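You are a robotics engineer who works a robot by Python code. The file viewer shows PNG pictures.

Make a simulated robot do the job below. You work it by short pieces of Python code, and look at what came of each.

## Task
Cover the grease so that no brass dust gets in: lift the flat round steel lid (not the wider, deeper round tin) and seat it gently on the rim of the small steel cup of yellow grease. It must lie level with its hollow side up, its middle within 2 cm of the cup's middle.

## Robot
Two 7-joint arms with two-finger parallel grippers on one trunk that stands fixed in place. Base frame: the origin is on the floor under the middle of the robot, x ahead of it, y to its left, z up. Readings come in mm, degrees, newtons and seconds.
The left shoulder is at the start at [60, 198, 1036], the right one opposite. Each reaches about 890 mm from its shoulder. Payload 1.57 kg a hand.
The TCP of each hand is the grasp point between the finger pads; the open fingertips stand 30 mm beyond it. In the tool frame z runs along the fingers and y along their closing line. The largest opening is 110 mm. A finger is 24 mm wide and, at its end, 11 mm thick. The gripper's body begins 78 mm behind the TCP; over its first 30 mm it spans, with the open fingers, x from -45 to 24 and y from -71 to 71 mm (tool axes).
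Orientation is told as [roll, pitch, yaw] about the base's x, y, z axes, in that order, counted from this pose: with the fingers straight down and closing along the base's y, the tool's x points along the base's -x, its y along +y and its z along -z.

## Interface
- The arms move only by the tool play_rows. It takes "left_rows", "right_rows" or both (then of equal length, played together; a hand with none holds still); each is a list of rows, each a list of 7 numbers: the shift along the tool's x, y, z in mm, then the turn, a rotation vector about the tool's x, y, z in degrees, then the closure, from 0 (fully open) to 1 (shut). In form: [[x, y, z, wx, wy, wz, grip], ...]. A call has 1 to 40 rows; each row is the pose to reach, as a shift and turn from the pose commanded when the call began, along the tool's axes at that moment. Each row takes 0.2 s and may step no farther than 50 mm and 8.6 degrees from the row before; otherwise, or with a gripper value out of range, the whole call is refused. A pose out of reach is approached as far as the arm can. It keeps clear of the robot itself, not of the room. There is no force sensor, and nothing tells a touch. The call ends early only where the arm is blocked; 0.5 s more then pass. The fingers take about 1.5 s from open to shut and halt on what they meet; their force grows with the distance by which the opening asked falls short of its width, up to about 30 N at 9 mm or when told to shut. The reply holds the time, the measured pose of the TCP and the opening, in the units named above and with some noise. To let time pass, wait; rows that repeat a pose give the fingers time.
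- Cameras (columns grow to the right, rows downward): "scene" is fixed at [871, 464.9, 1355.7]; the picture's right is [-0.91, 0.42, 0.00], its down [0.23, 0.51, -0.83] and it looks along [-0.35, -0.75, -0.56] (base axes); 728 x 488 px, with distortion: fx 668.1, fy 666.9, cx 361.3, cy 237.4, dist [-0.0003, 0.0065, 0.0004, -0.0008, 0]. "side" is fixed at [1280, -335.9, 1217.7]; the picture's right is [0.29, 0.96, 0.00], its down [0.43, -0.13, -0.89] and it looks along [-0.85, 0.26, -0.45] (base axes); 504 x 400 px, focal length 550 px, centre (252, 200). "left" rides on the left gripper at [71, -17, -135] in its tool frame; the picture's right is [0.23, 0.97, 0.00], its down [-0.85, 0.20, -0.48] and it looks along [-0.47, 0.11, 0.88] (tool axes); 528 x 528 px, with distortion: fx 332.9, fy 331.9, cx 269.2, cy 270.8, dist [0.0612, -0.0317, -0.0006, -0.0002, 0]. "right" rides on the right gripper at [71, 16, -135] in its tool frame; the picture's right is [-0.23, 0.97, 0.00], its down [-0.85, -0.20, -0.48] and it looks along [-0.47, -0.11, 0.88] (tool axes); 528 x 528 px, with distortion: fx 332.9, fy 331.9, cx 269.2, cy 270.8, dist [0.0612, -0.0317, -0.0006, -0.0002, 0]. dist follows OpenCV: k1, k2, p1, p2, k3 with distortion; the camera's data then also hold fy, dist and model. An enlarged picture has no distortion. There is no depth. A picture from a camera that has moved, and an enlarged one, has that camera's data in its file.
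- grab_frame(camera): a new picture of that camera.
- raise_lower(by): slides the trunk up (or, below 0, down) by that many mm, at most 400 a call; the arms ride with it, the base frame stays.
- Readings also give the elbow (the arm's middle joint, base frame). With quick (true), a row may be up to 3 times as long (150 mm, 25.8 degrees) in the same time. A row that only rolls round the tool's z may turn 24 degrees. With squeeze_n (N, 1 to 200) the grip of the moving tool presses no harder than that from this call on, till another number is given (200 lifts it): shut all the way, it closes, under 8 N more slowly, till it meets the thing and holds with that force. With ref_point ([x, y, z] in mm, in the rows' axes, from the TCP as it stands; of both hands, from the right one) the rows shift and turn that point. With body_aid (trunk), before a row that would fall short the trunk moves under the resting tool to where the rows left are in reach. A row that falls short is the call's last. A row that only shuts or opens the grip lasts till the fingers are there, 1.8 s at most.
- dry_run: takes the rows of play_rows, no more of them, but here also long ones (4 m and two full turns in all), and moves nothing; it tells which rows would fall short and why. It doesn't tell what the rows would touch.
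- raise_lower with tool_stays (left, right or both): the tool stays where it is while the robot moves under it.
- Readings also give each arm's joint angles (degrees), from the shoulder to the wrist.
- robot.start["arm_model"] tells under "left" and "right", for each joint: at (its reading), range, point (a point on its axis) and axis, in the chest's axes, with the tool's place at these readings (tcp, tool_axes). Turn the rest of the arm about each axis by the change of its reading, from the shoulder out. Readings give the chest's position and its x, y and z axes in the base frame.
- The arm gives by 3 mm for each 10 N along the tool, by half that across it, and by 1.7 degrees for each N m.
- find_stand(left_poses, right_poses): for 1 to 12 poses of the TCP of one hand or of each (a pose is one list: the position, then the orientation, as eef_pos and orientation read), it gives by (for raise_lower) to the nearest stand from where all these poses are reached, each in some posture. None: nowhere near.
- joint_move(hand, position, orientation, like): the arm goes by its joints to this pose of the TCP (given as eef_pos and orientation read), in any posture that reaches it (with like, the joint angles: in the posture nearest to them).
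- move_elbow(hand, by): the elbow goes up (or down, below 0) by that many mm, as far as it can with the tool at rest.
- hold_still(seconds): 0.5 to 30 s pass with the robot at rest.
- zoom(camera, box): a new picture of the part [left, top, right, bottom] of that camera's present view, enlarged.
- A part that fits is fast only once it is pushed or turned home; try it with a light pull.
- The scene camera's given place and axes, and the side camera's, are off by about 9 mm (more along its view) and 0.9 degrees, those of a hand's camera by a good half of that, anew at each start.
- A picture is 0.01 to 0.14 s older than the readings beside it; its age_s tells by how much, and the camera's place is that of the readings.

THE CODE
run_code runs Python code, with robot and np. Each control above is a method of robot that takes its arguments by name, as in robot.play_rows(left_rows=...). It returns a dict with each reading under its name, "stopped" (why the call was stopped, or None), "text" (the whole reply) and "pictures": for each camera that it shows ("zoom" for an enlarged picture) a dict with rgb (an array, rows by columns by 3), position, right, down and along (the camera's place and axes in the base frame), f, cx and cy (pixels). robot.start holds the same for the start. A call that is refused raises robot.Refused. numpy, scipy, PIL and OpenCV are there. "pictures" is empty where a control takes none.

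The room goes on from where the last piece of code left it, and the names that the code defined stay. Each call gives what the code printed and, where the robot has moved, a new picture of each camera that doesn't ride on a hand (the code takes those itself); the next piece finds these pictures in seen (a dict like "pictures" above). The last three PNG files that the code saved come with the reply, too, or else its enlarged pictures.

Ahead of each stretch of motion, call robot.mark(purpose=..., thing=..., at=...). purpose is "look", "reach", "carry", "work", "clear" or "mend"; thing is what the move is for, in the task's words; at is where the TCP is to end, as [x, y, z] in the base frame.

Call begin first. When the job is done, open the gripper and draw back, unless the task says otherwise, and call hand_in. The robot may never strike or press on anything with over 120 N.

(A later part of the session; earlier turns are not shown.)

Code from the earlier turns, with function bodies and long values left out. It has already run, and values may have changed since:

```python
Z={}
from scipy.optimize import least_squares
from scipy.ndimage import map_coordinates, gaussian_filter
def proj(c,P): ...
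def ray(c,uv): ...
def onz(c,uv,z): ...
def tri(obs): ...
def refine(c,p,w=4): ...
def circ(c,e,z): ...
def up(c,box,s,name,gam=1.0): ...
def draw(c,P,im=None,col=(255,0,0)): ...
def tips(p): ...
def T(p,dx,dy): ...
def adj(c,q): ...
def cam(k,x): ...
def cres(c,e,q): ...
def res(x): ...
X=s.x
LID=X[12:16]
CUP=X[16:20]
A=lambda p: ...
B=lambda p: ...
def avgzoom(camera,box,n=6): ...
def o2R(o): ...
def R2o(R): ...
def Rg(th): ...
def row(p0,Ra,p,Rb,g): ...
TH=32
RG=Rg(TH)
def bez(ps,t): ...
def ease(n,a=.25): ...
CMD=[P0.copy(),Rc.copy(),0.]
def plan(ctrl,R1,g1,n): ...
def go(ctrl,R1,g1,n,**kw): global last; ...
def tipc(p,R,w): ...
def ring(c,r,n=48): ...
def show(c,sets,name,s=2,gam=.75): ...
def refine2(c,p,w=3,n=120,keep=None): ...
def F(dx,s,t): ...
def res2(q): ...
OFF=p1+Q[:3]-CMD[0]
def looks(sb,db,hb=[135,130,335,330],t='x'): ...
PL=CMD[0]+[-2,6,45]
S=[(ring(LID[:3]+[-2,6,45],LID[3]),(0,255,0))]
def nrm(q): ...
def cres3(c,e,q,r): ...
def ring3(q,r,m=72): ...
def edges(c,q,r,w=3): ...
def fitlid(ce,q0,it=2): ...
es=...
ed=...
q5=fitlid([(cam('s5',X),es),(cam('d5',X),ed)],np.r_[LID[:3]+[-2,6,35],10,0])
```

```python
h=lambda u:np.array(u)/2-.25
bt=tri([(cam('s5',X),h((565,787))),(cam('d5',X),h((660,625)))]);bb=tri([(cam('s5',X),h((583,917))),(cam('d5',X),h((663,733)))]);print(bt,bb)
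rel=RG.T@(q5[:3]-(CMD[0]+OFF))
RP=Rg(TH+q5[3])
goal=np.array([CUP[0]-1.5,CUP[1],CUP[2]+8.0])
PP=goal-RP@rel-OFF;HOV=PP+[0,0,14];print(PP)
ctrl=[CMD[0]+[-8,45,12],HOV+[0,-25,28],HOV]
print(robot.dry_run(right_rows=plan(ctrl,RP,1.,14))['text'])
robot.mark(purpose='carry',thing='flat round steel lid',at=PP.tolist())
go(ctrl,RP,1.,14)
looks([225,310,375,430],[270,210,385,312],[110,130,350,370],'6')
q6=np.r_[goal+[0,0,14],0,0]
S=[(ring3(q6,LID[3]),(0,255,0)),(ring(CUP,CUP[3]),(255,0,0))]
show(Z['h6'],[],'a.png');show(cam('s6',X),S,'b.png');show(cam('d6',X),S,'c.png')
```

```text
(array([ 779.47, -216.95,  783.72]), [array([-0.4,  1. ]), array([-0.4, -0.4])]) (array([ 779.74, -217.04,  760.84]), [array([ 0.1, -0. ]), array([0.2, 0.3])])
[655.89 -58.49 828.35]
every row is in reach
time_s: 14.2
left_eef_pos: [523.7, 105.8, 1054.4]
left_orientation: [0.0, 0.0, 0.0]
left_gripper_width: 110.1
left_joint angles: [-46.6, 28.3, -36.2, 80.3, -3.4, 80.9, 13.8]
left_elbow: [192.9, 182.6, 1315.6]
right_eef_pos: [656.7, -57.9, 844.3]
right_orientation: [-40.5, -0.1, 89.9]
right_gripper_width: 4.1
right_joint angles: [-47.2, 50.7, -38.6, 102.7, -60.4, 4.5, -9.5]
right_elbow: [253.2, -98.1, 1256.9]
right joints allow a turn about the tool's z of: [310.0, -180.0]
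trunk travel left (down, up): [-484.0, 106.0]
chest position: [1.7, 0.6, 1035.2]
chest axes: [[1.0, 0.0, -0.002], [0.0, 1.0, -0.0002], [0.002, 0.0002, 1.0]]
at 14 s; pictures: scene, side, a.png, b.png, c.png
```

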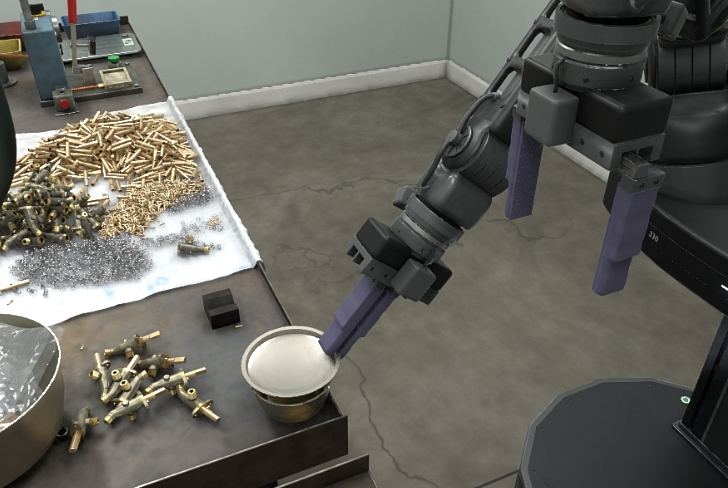

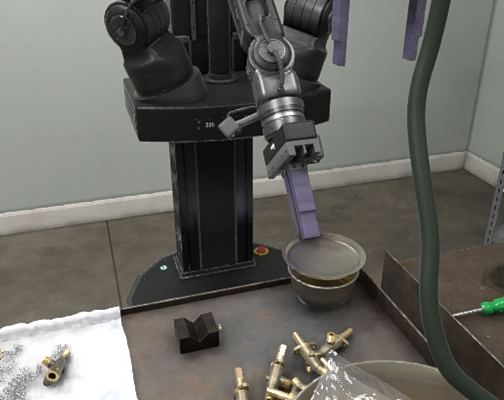

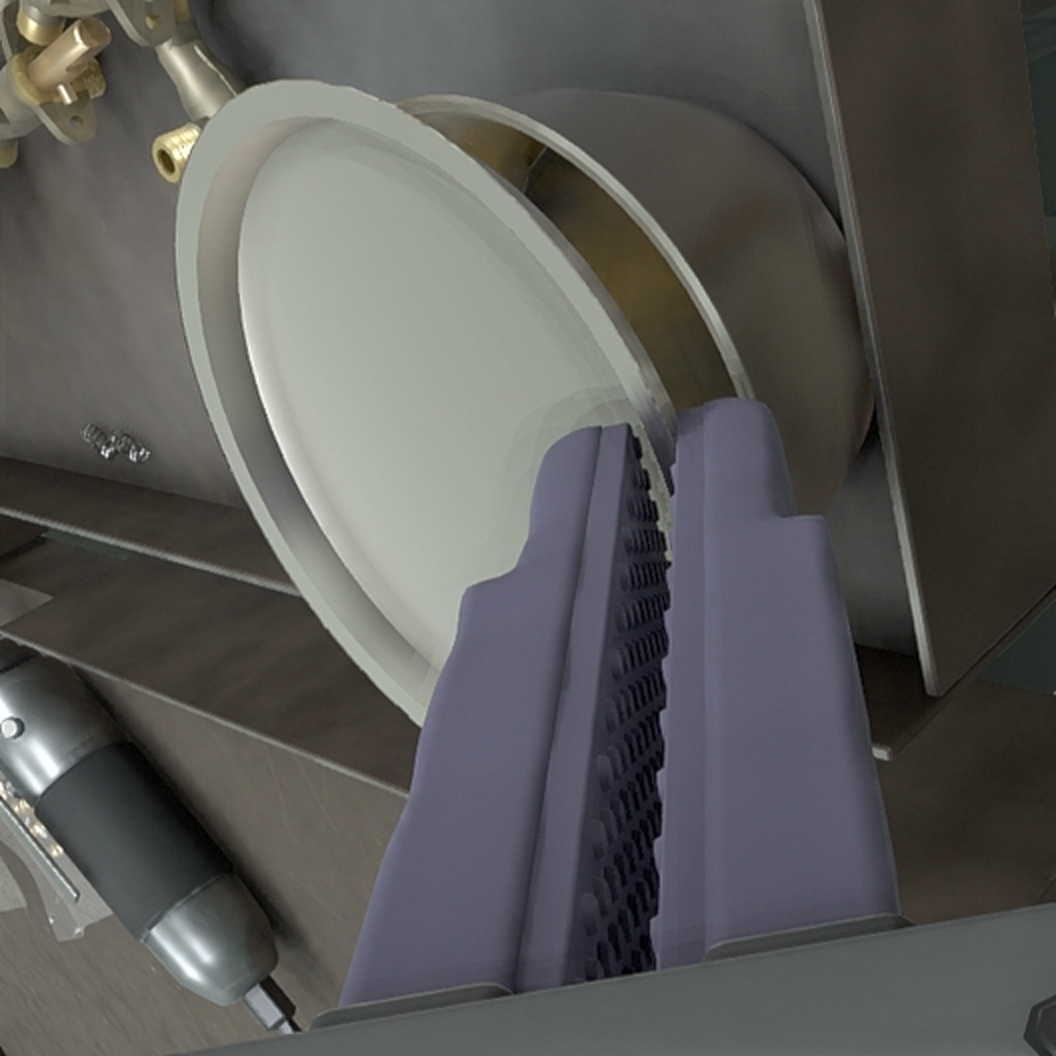

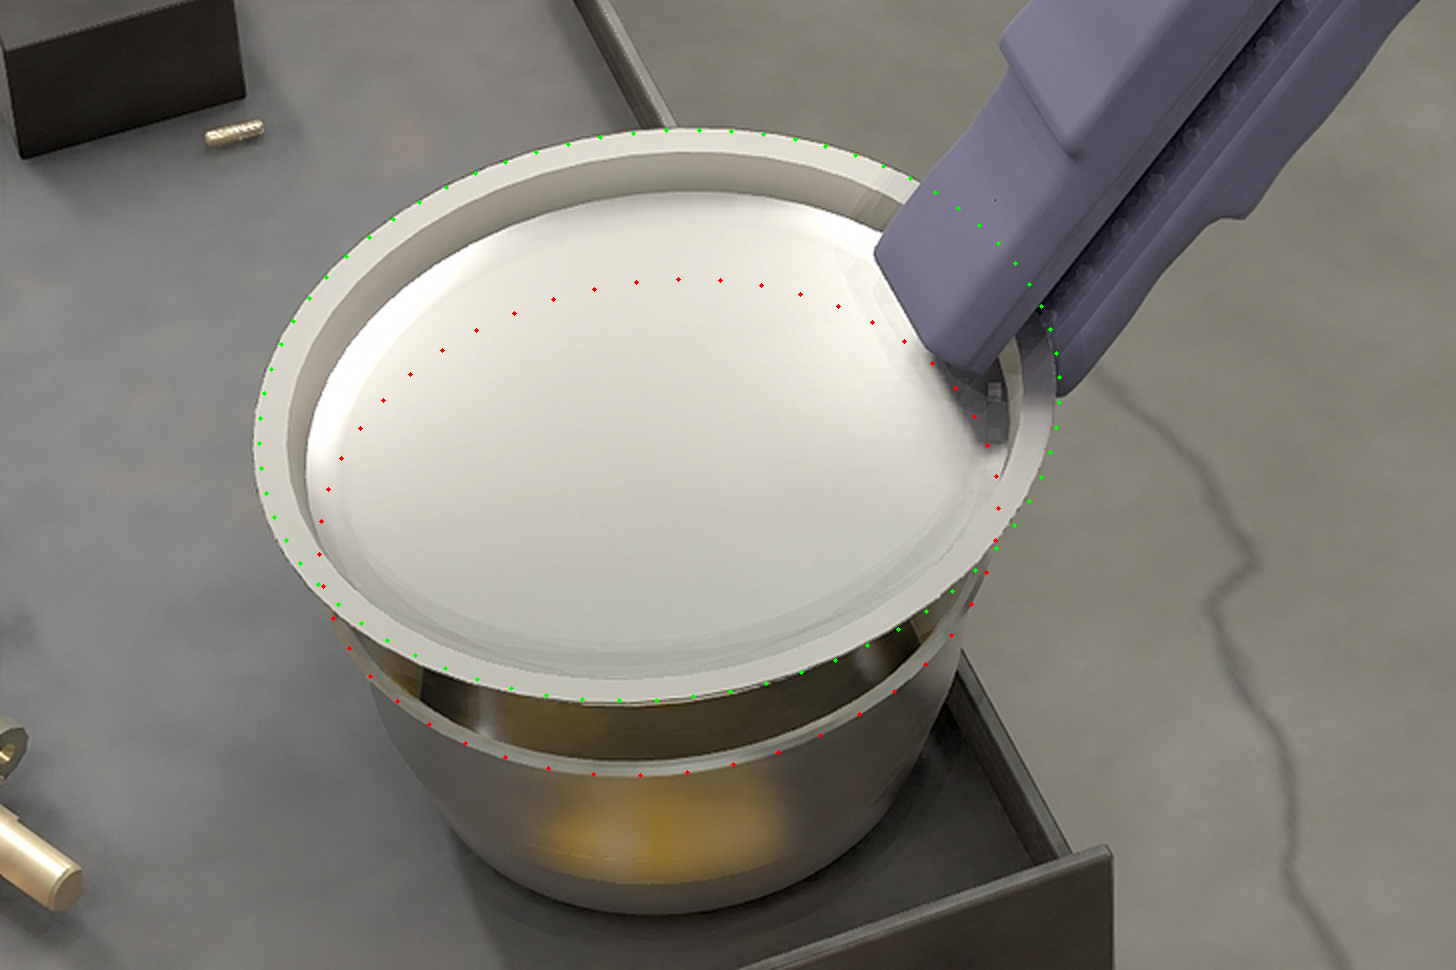

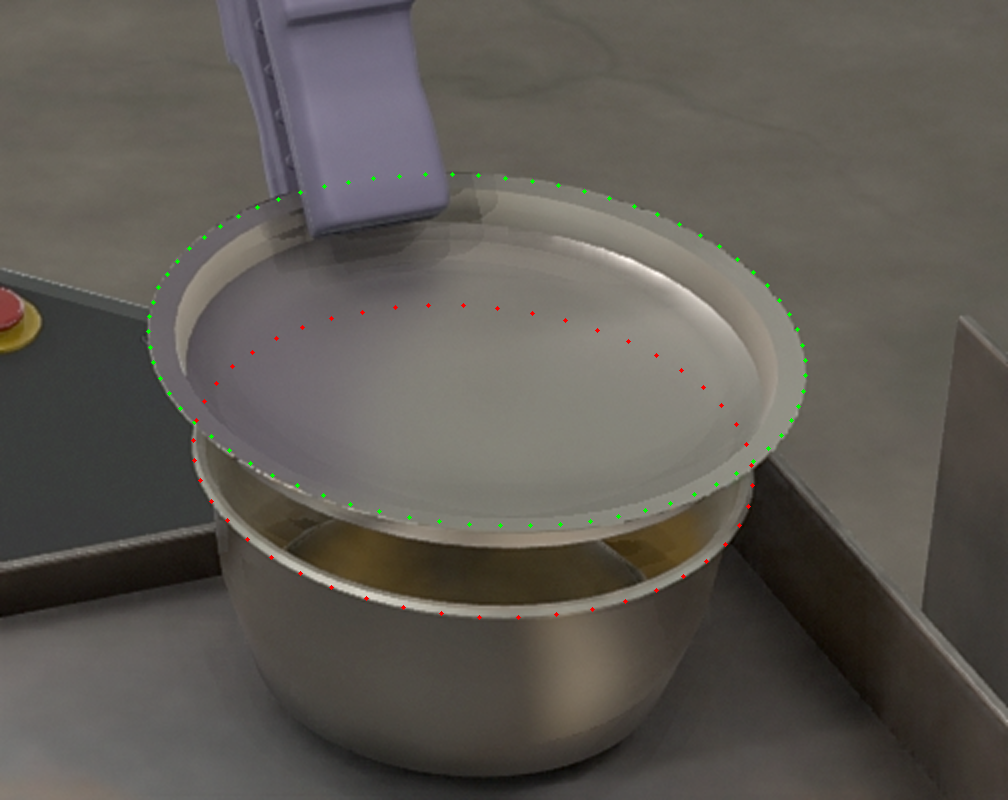

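```python
c1,c2=cam('s6',X),cam('d6',X)
es=h([(253,445),(300,300),(450,183),(690,127),(880,166),(1057,390),(1010,523),(850,652),(650,702),(450,676),(320,597)])
ed=h([(148,330),(190,245),(270,201),(500,175),(680,224),(780,301),(807,372),(770,455),(650,514),(500,528),(330,501),(200,428)])
q6=fitlid([(c1,es),(c2,ed)],q6);print('cup',CUP,'diff',q6[:3]-CUP[:3])
ud=h([(330,510),(400,535),(500,547),(600,539),(670,518)]);us=h([(570,703),(630,707),(700,701)])
n=nrm(q6)
for dz in(6,7,8,9,10):
    qq=np.r_[q6[:3]-dz*n,q6[3:]];print(dz,cres3(c2,ud,qq,0),cres3(c1,us,qq,0))
ci=h([(380,668),(500,738),(640,760),(800,728),(915,648)]);print('cup inner',np.linalg.norm(onz(c1,ci,CUP[2]+.5)[:,:2]-CUP[:2],axis=1))
```

```text
fit [722.11 -58.07 826.61   0.97  -0.06] mad 0.11
cup [722.94 -57.77 804.66  47.3 ] diff [-0.83 -0.29 21.95]
6 [48.72 49.96 50.24 50.29 50.15] [50.11 50.35 50.36]
7 [47.47 48.6  48.86 49.05 49.14] [49.25 49.45 49.45]
8 [46.23 47.23 47.47 47.83 48.15] [48.39 48.55 48.54]
9 [45.   45.87 46.09 46.61 47.19] [47.53 47.65 47.62]
10 [43.79 44.5  44.72 45.4  46.25] [46.67 46.75 46.71]
cup inner [45.8  45.06 45.21 45.37 44.74]
at 14 s; pictures: none, as the robot has not moved
```

```python
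rel=RP.T@(q6[:3]-CMD[0])
RP2=Rg(TH+q5[3]+q6[3]*.8)
goal=np.array([CUP[0]-.3,CUP[1],813.0]);PP=goal-RP2@rel
robot.mark(purpose='carry',thing='flat round steel lid',at=PP.tolist())
go([PP],RP2,1.,6)
looks([225,310,375,430],[270,210,385,312],[110,130,350,370],'7')
c1,c2=cam('s7',X),cam('d7',X);q7=np.r_[goal,0,0]
q7=fitlid([(c,edges(c,q7,LID[3],5)) for c in(c1,c2)],q7,3)
S=[(ring3(q7,LID[3]),(0,255,0)),(ring(CUP,CUP[3]),(255,0,0))]
show(Z['h7'],[],'a.png');show(c1,S,'b.png');show(c2,S,'c.png')
```

```text
time_s: 15.6
left_eef_pos: [523.4, 105.9, 1054.6]
left_orientation: [0.0, 0.0, 0.0]
left_gripper_width: 110.1
left_joint angles: [-46.6, 28.3, -36.2, 80.3, -3.3, 80.9, 13.8]
left_elbow: [192.9, 182.6, 1315.6]
right_eef_pos: [655.7, -56.1, 831.4]
right_orientation: [-41.6, 0.0, 89.9]
right_gripper_width: 4.0
right_joint angles: [-52.1, 56.6, -45.6, 103.1, -58.3, -1.5, -5.7]
right_elbow: [245.5, -66.4, 1242.3]
right joints allow a turn about the tool's z of: [330.0, -220.0]
trunk travel left (down, up): [-484.0, 106.0]
chest position: [1.3, 0.7, 1035.3]
chest axes: [[1.0, -0.0001, -0.0016], [0.0001, 1.0, -0.0003], [0.0016, 0.0003, 1.0]]
fit [722.13 -59.14 812.43  -0.09   0.22] mad 0.17
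at 16 s; pictures: scene, side, a.png, b.png, c.png
```

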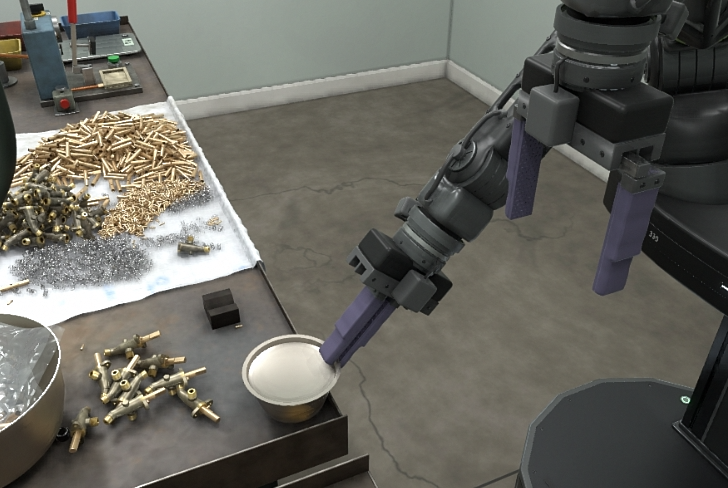

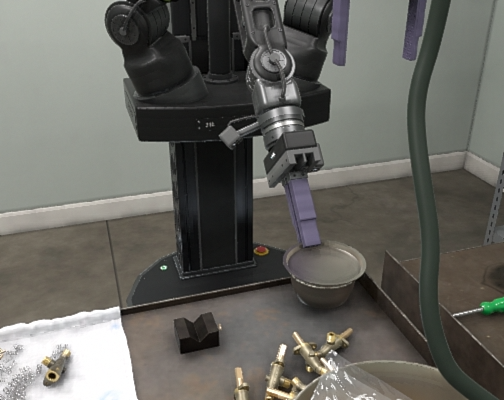

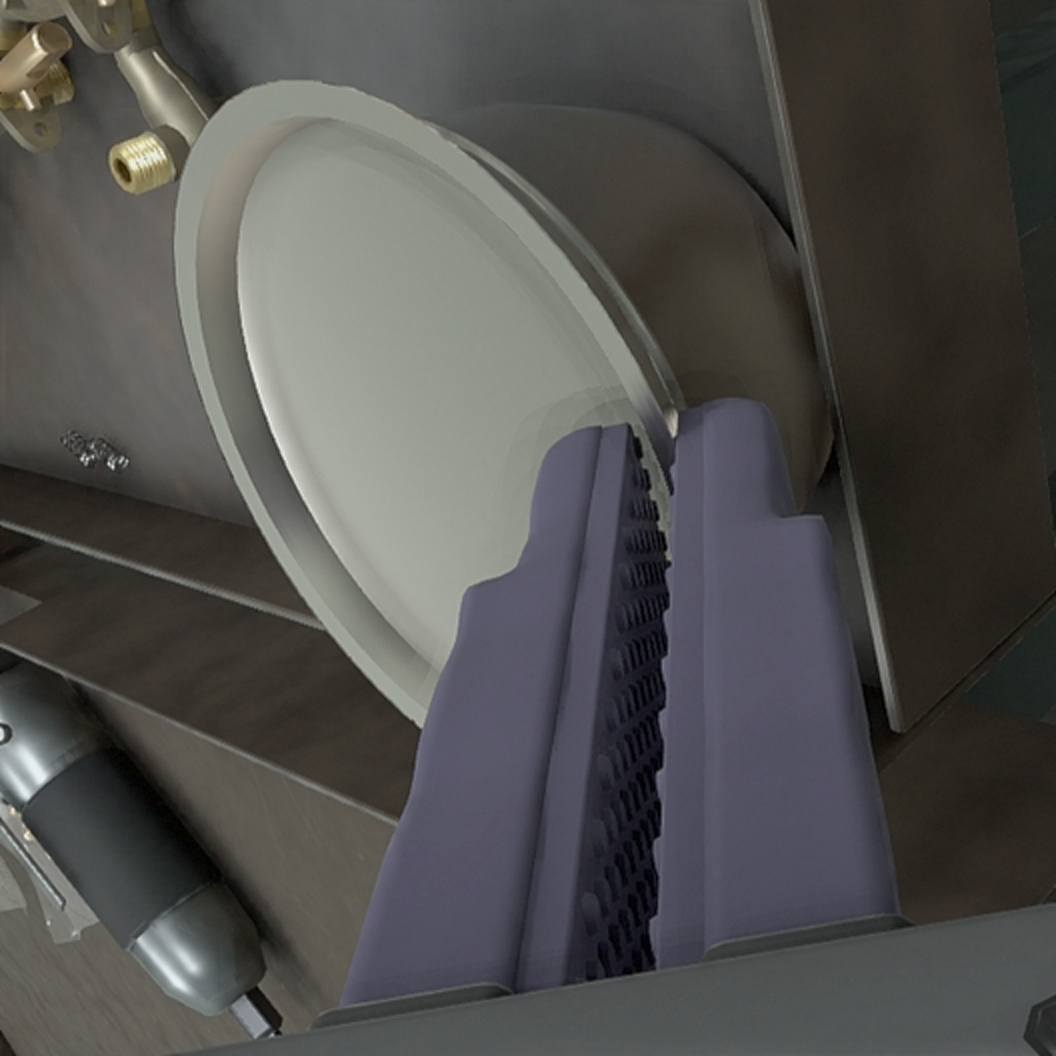

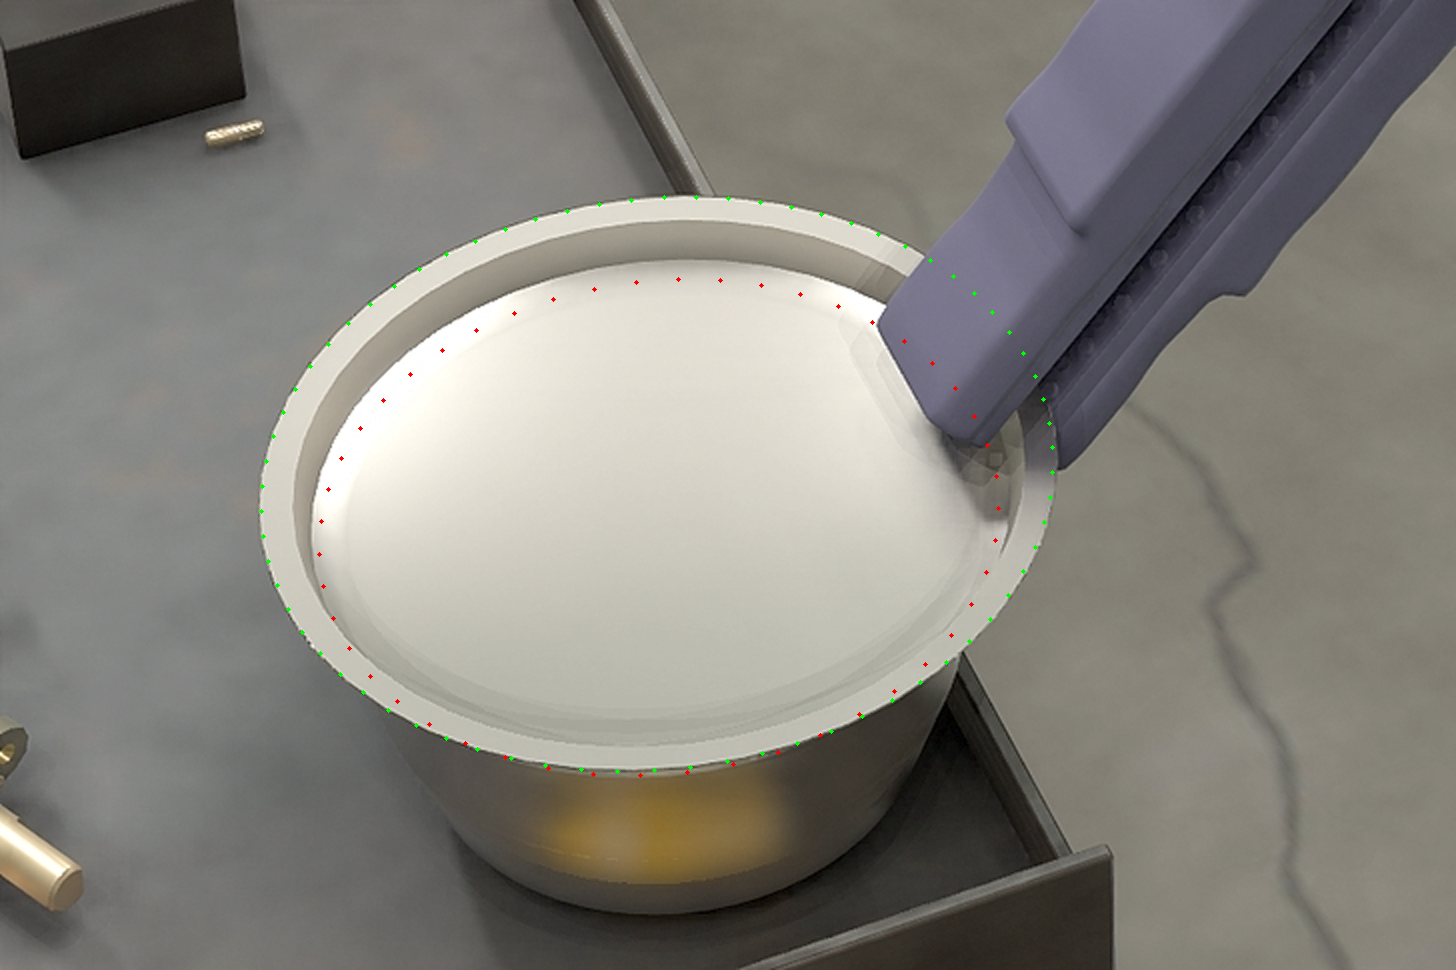

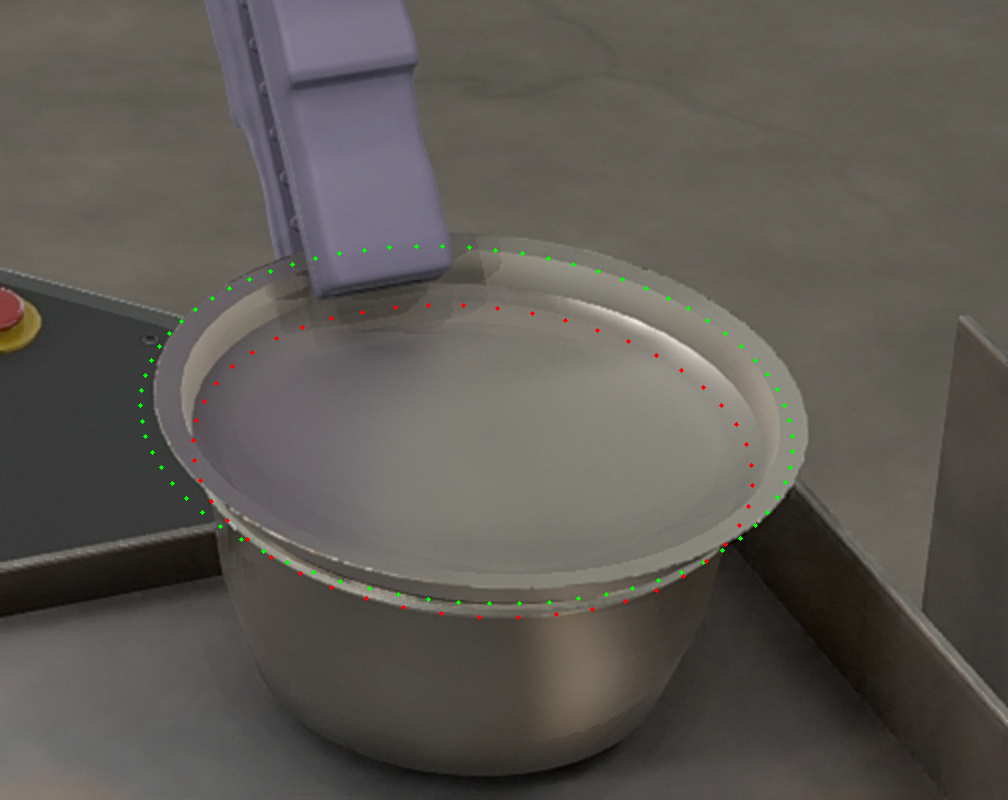

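```python
es=h([(259,510),(305,368),(450,252),(690,196),(880,232),(1057,460),(1010,594),(850,720),(650,770),(450,742),(320,657)])
ed=h([(154,395),(190,312),(270,264),(500,235),(680,282),(780,356),(808,430),(770,514),(650,571),(500,586),(330,557),(200,478)])
q7=fitlid([(c1,es),(c2,ed)],q7);print(q7[:3]-CUP[:3],'cmd',CMD[0],'goal',goal)
```

```text
fit [722.59 -56.85 814.9   -0.33  -0.07] mad 0.11
[-0.35  0.93 10.24] cmd [656.21 -58.19 827.83] goal [722.64 -57.77 813.  ]
at 16 s; pictures: none, as the robot has not moved
```

```python
p0,Ra,_=CMD;END=p0-100*Ra[:,2]+[0,-25,25]
rows=[row(p0,Ra,p0,Ra,g) for g in(.92,.84,.78,.78)]
for t in ease(10): rows.append(row(p0,Ra,bez([p0,p0-50*Ra[:,2]+[0,0,6],END],t),Ra,float(np.clip(.78*(1-t),0,1))))
print(robot.dry_run(right_rows=rows)['text'])
robot.mark(purpose='clear',thing='flat round steel lid',at=END.tolist())
last=robot.play_rows(right_rows=rows);CMD[:]=[END,Ra,0.];print(last['text'])
looks([225,310,375,430],[270,210,385,312],[110,60,410,360],'8')
c1,c2=cam('s8',X),cam('d8',X)
q8=fitlid([(c,edges(c,q7,LID[3],5)) for c in(c1,c2)],q7,3);print(q8[:3]-CUP[:3])
S=[(ring3(q8,LID[3]),(0,255,0)),(ring(np.r_[CUP[:2],765.1],37.4),(255,0,0))]
show(Z['h8'],[],'a.png');show(c1,S,'b.png');show(c2,S,'c.png')
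```

```text
every row is in reach
time_s: 19.9
left_eef_pos: [523.7, 105.7, 1054.4]
left_orientation: [0.0, 0.0, 0.0]
left_gripper_width: 110.1
left_joint angles: [-46.5, 28.3, -36.2, 80.2, -3.3, 80.9, 13.8]
left_elbow: [195.2, 182.0, 1314.8]
right_eef_pos: [590.3, -81.2, 929.1]
right_orientation: [-41.6, -0.1, 90.1]
right_gripper_width: 107.5
right_joint angles: [-59.3, 30.4, -45.1, 118.3, -61.8, 11.0, -14.5]
right_elbow: [171.9, -157.5, 1318.9]
right joints allow a turn about the tool's z of: [310.0, -170.0]
trunk travel left (down, up): [-484.0, 106.0]
chest position: [1.4, 0.5, 1035.2]
chest axes: [[1.0, 0.0, -0.0017], [0.0, 1.0, -0.0001], [0.0017, 0.0001, 1.0]]
fit [722.15 -56.86 814.86  -0.11  -0.11] mad 0.12
[-0.79  0.91 10.2 ]
at 20 s; pictures: scene, side, a.png, b.png, c.png
```

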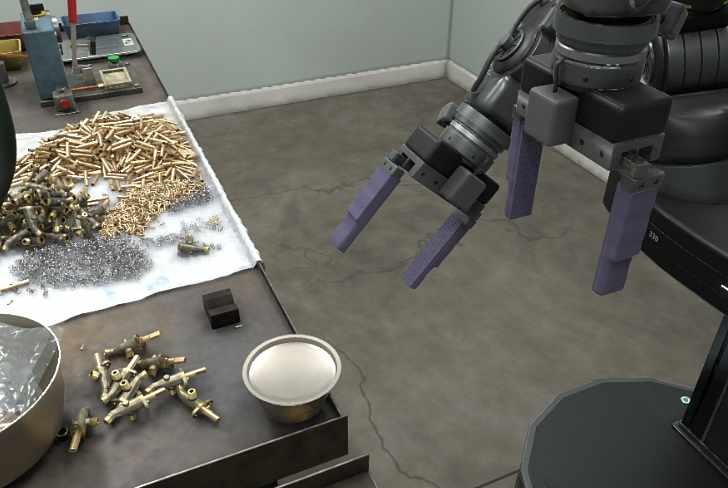

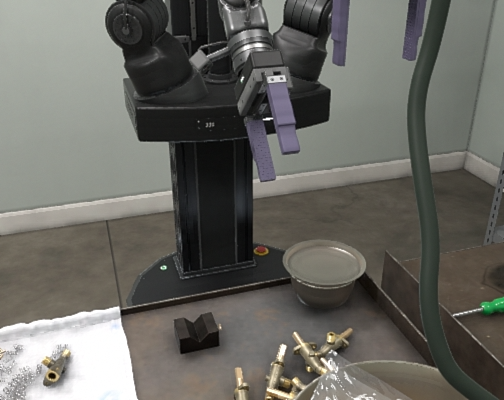

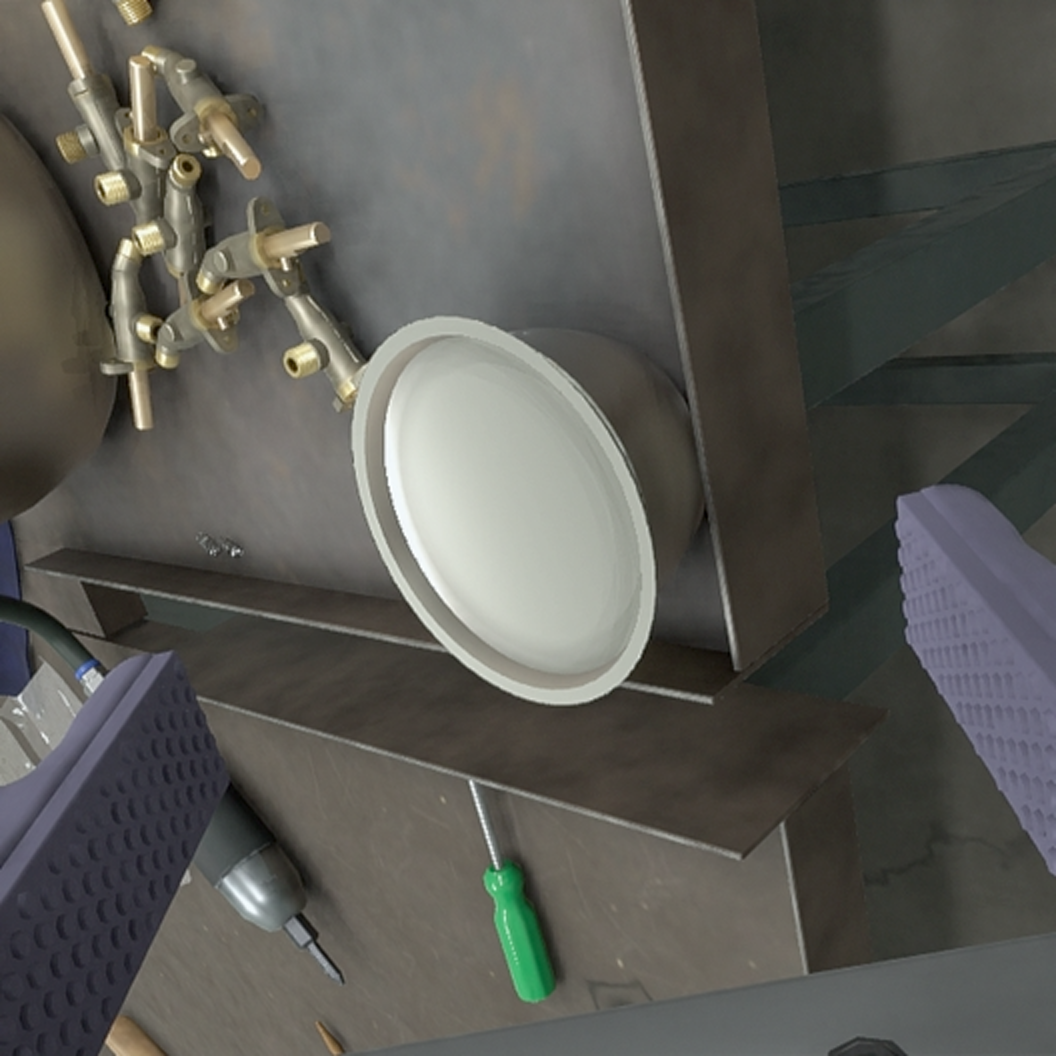

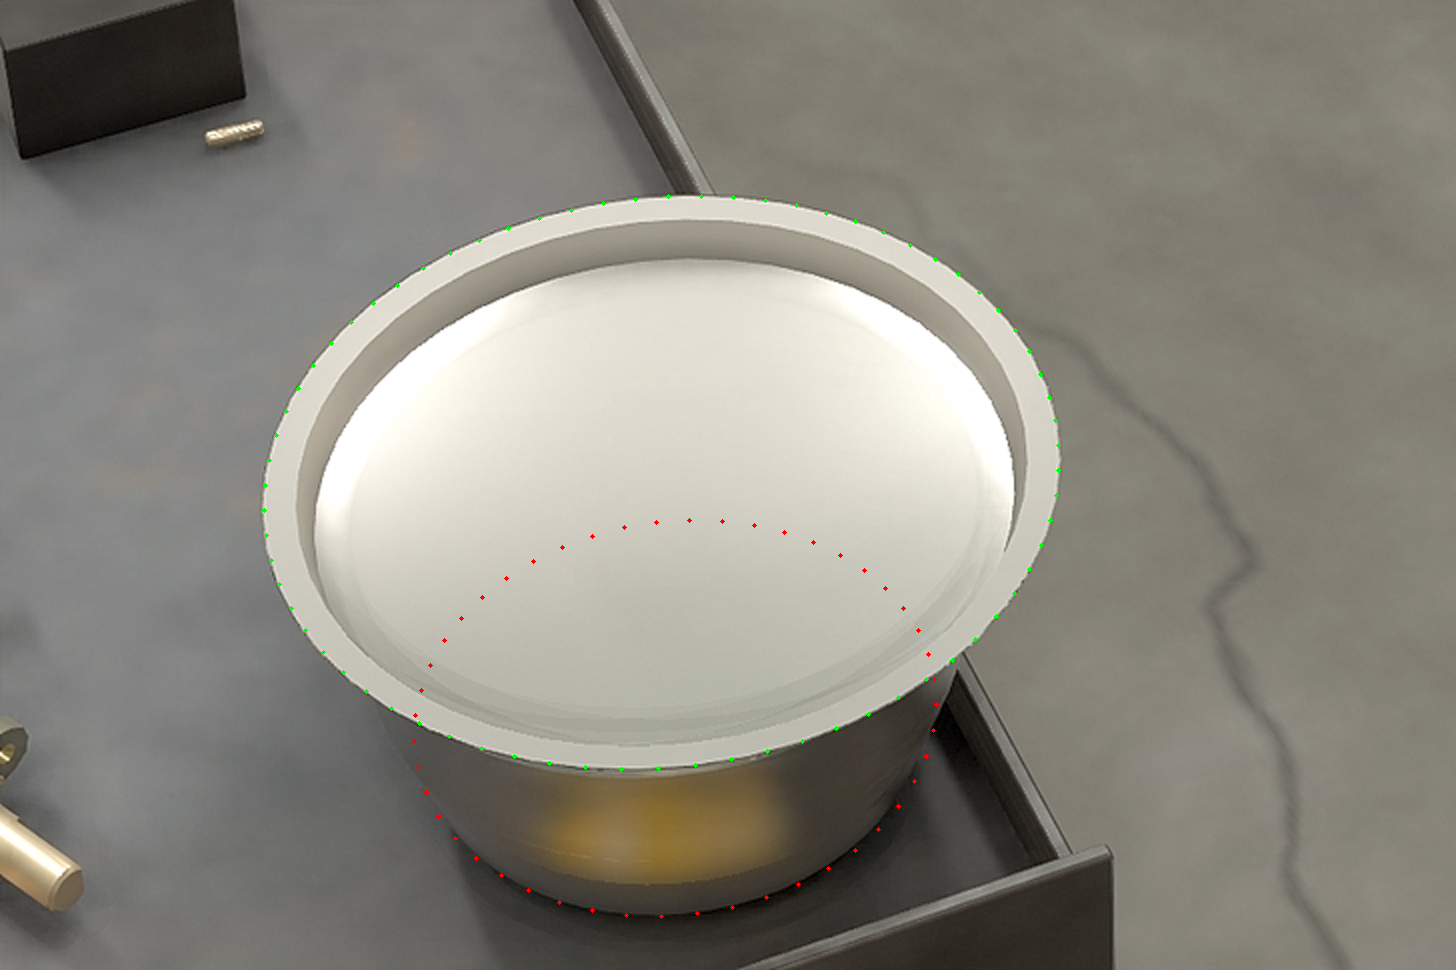

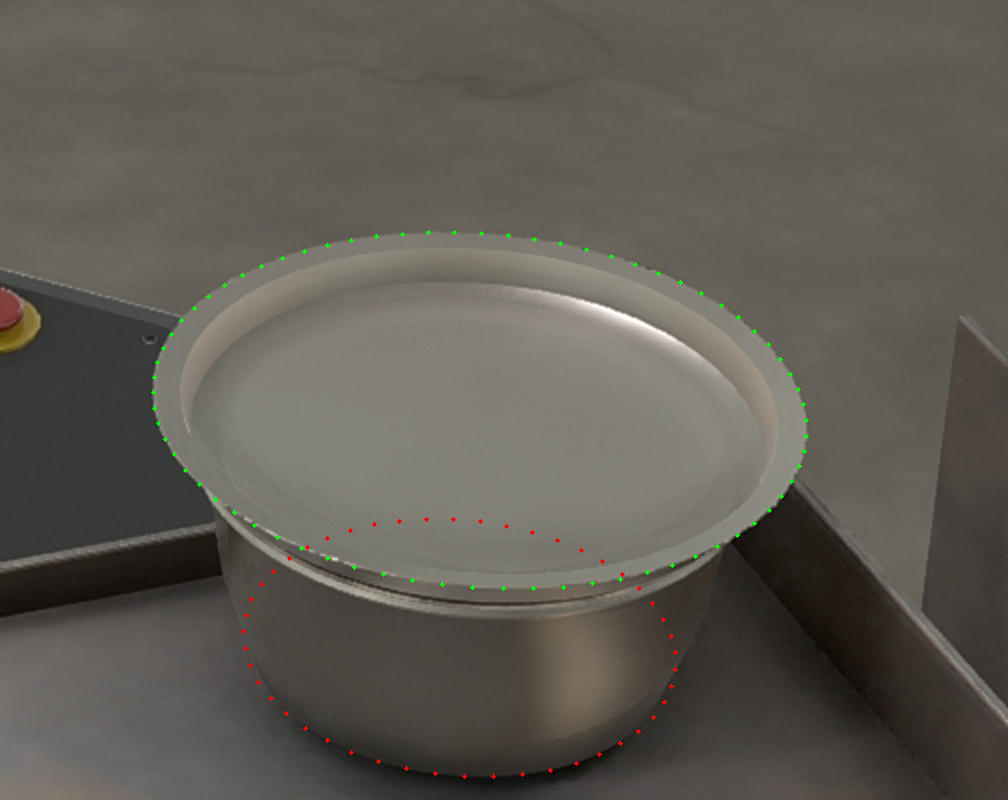

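Request:
hand_in()

```text
Handed in.
```

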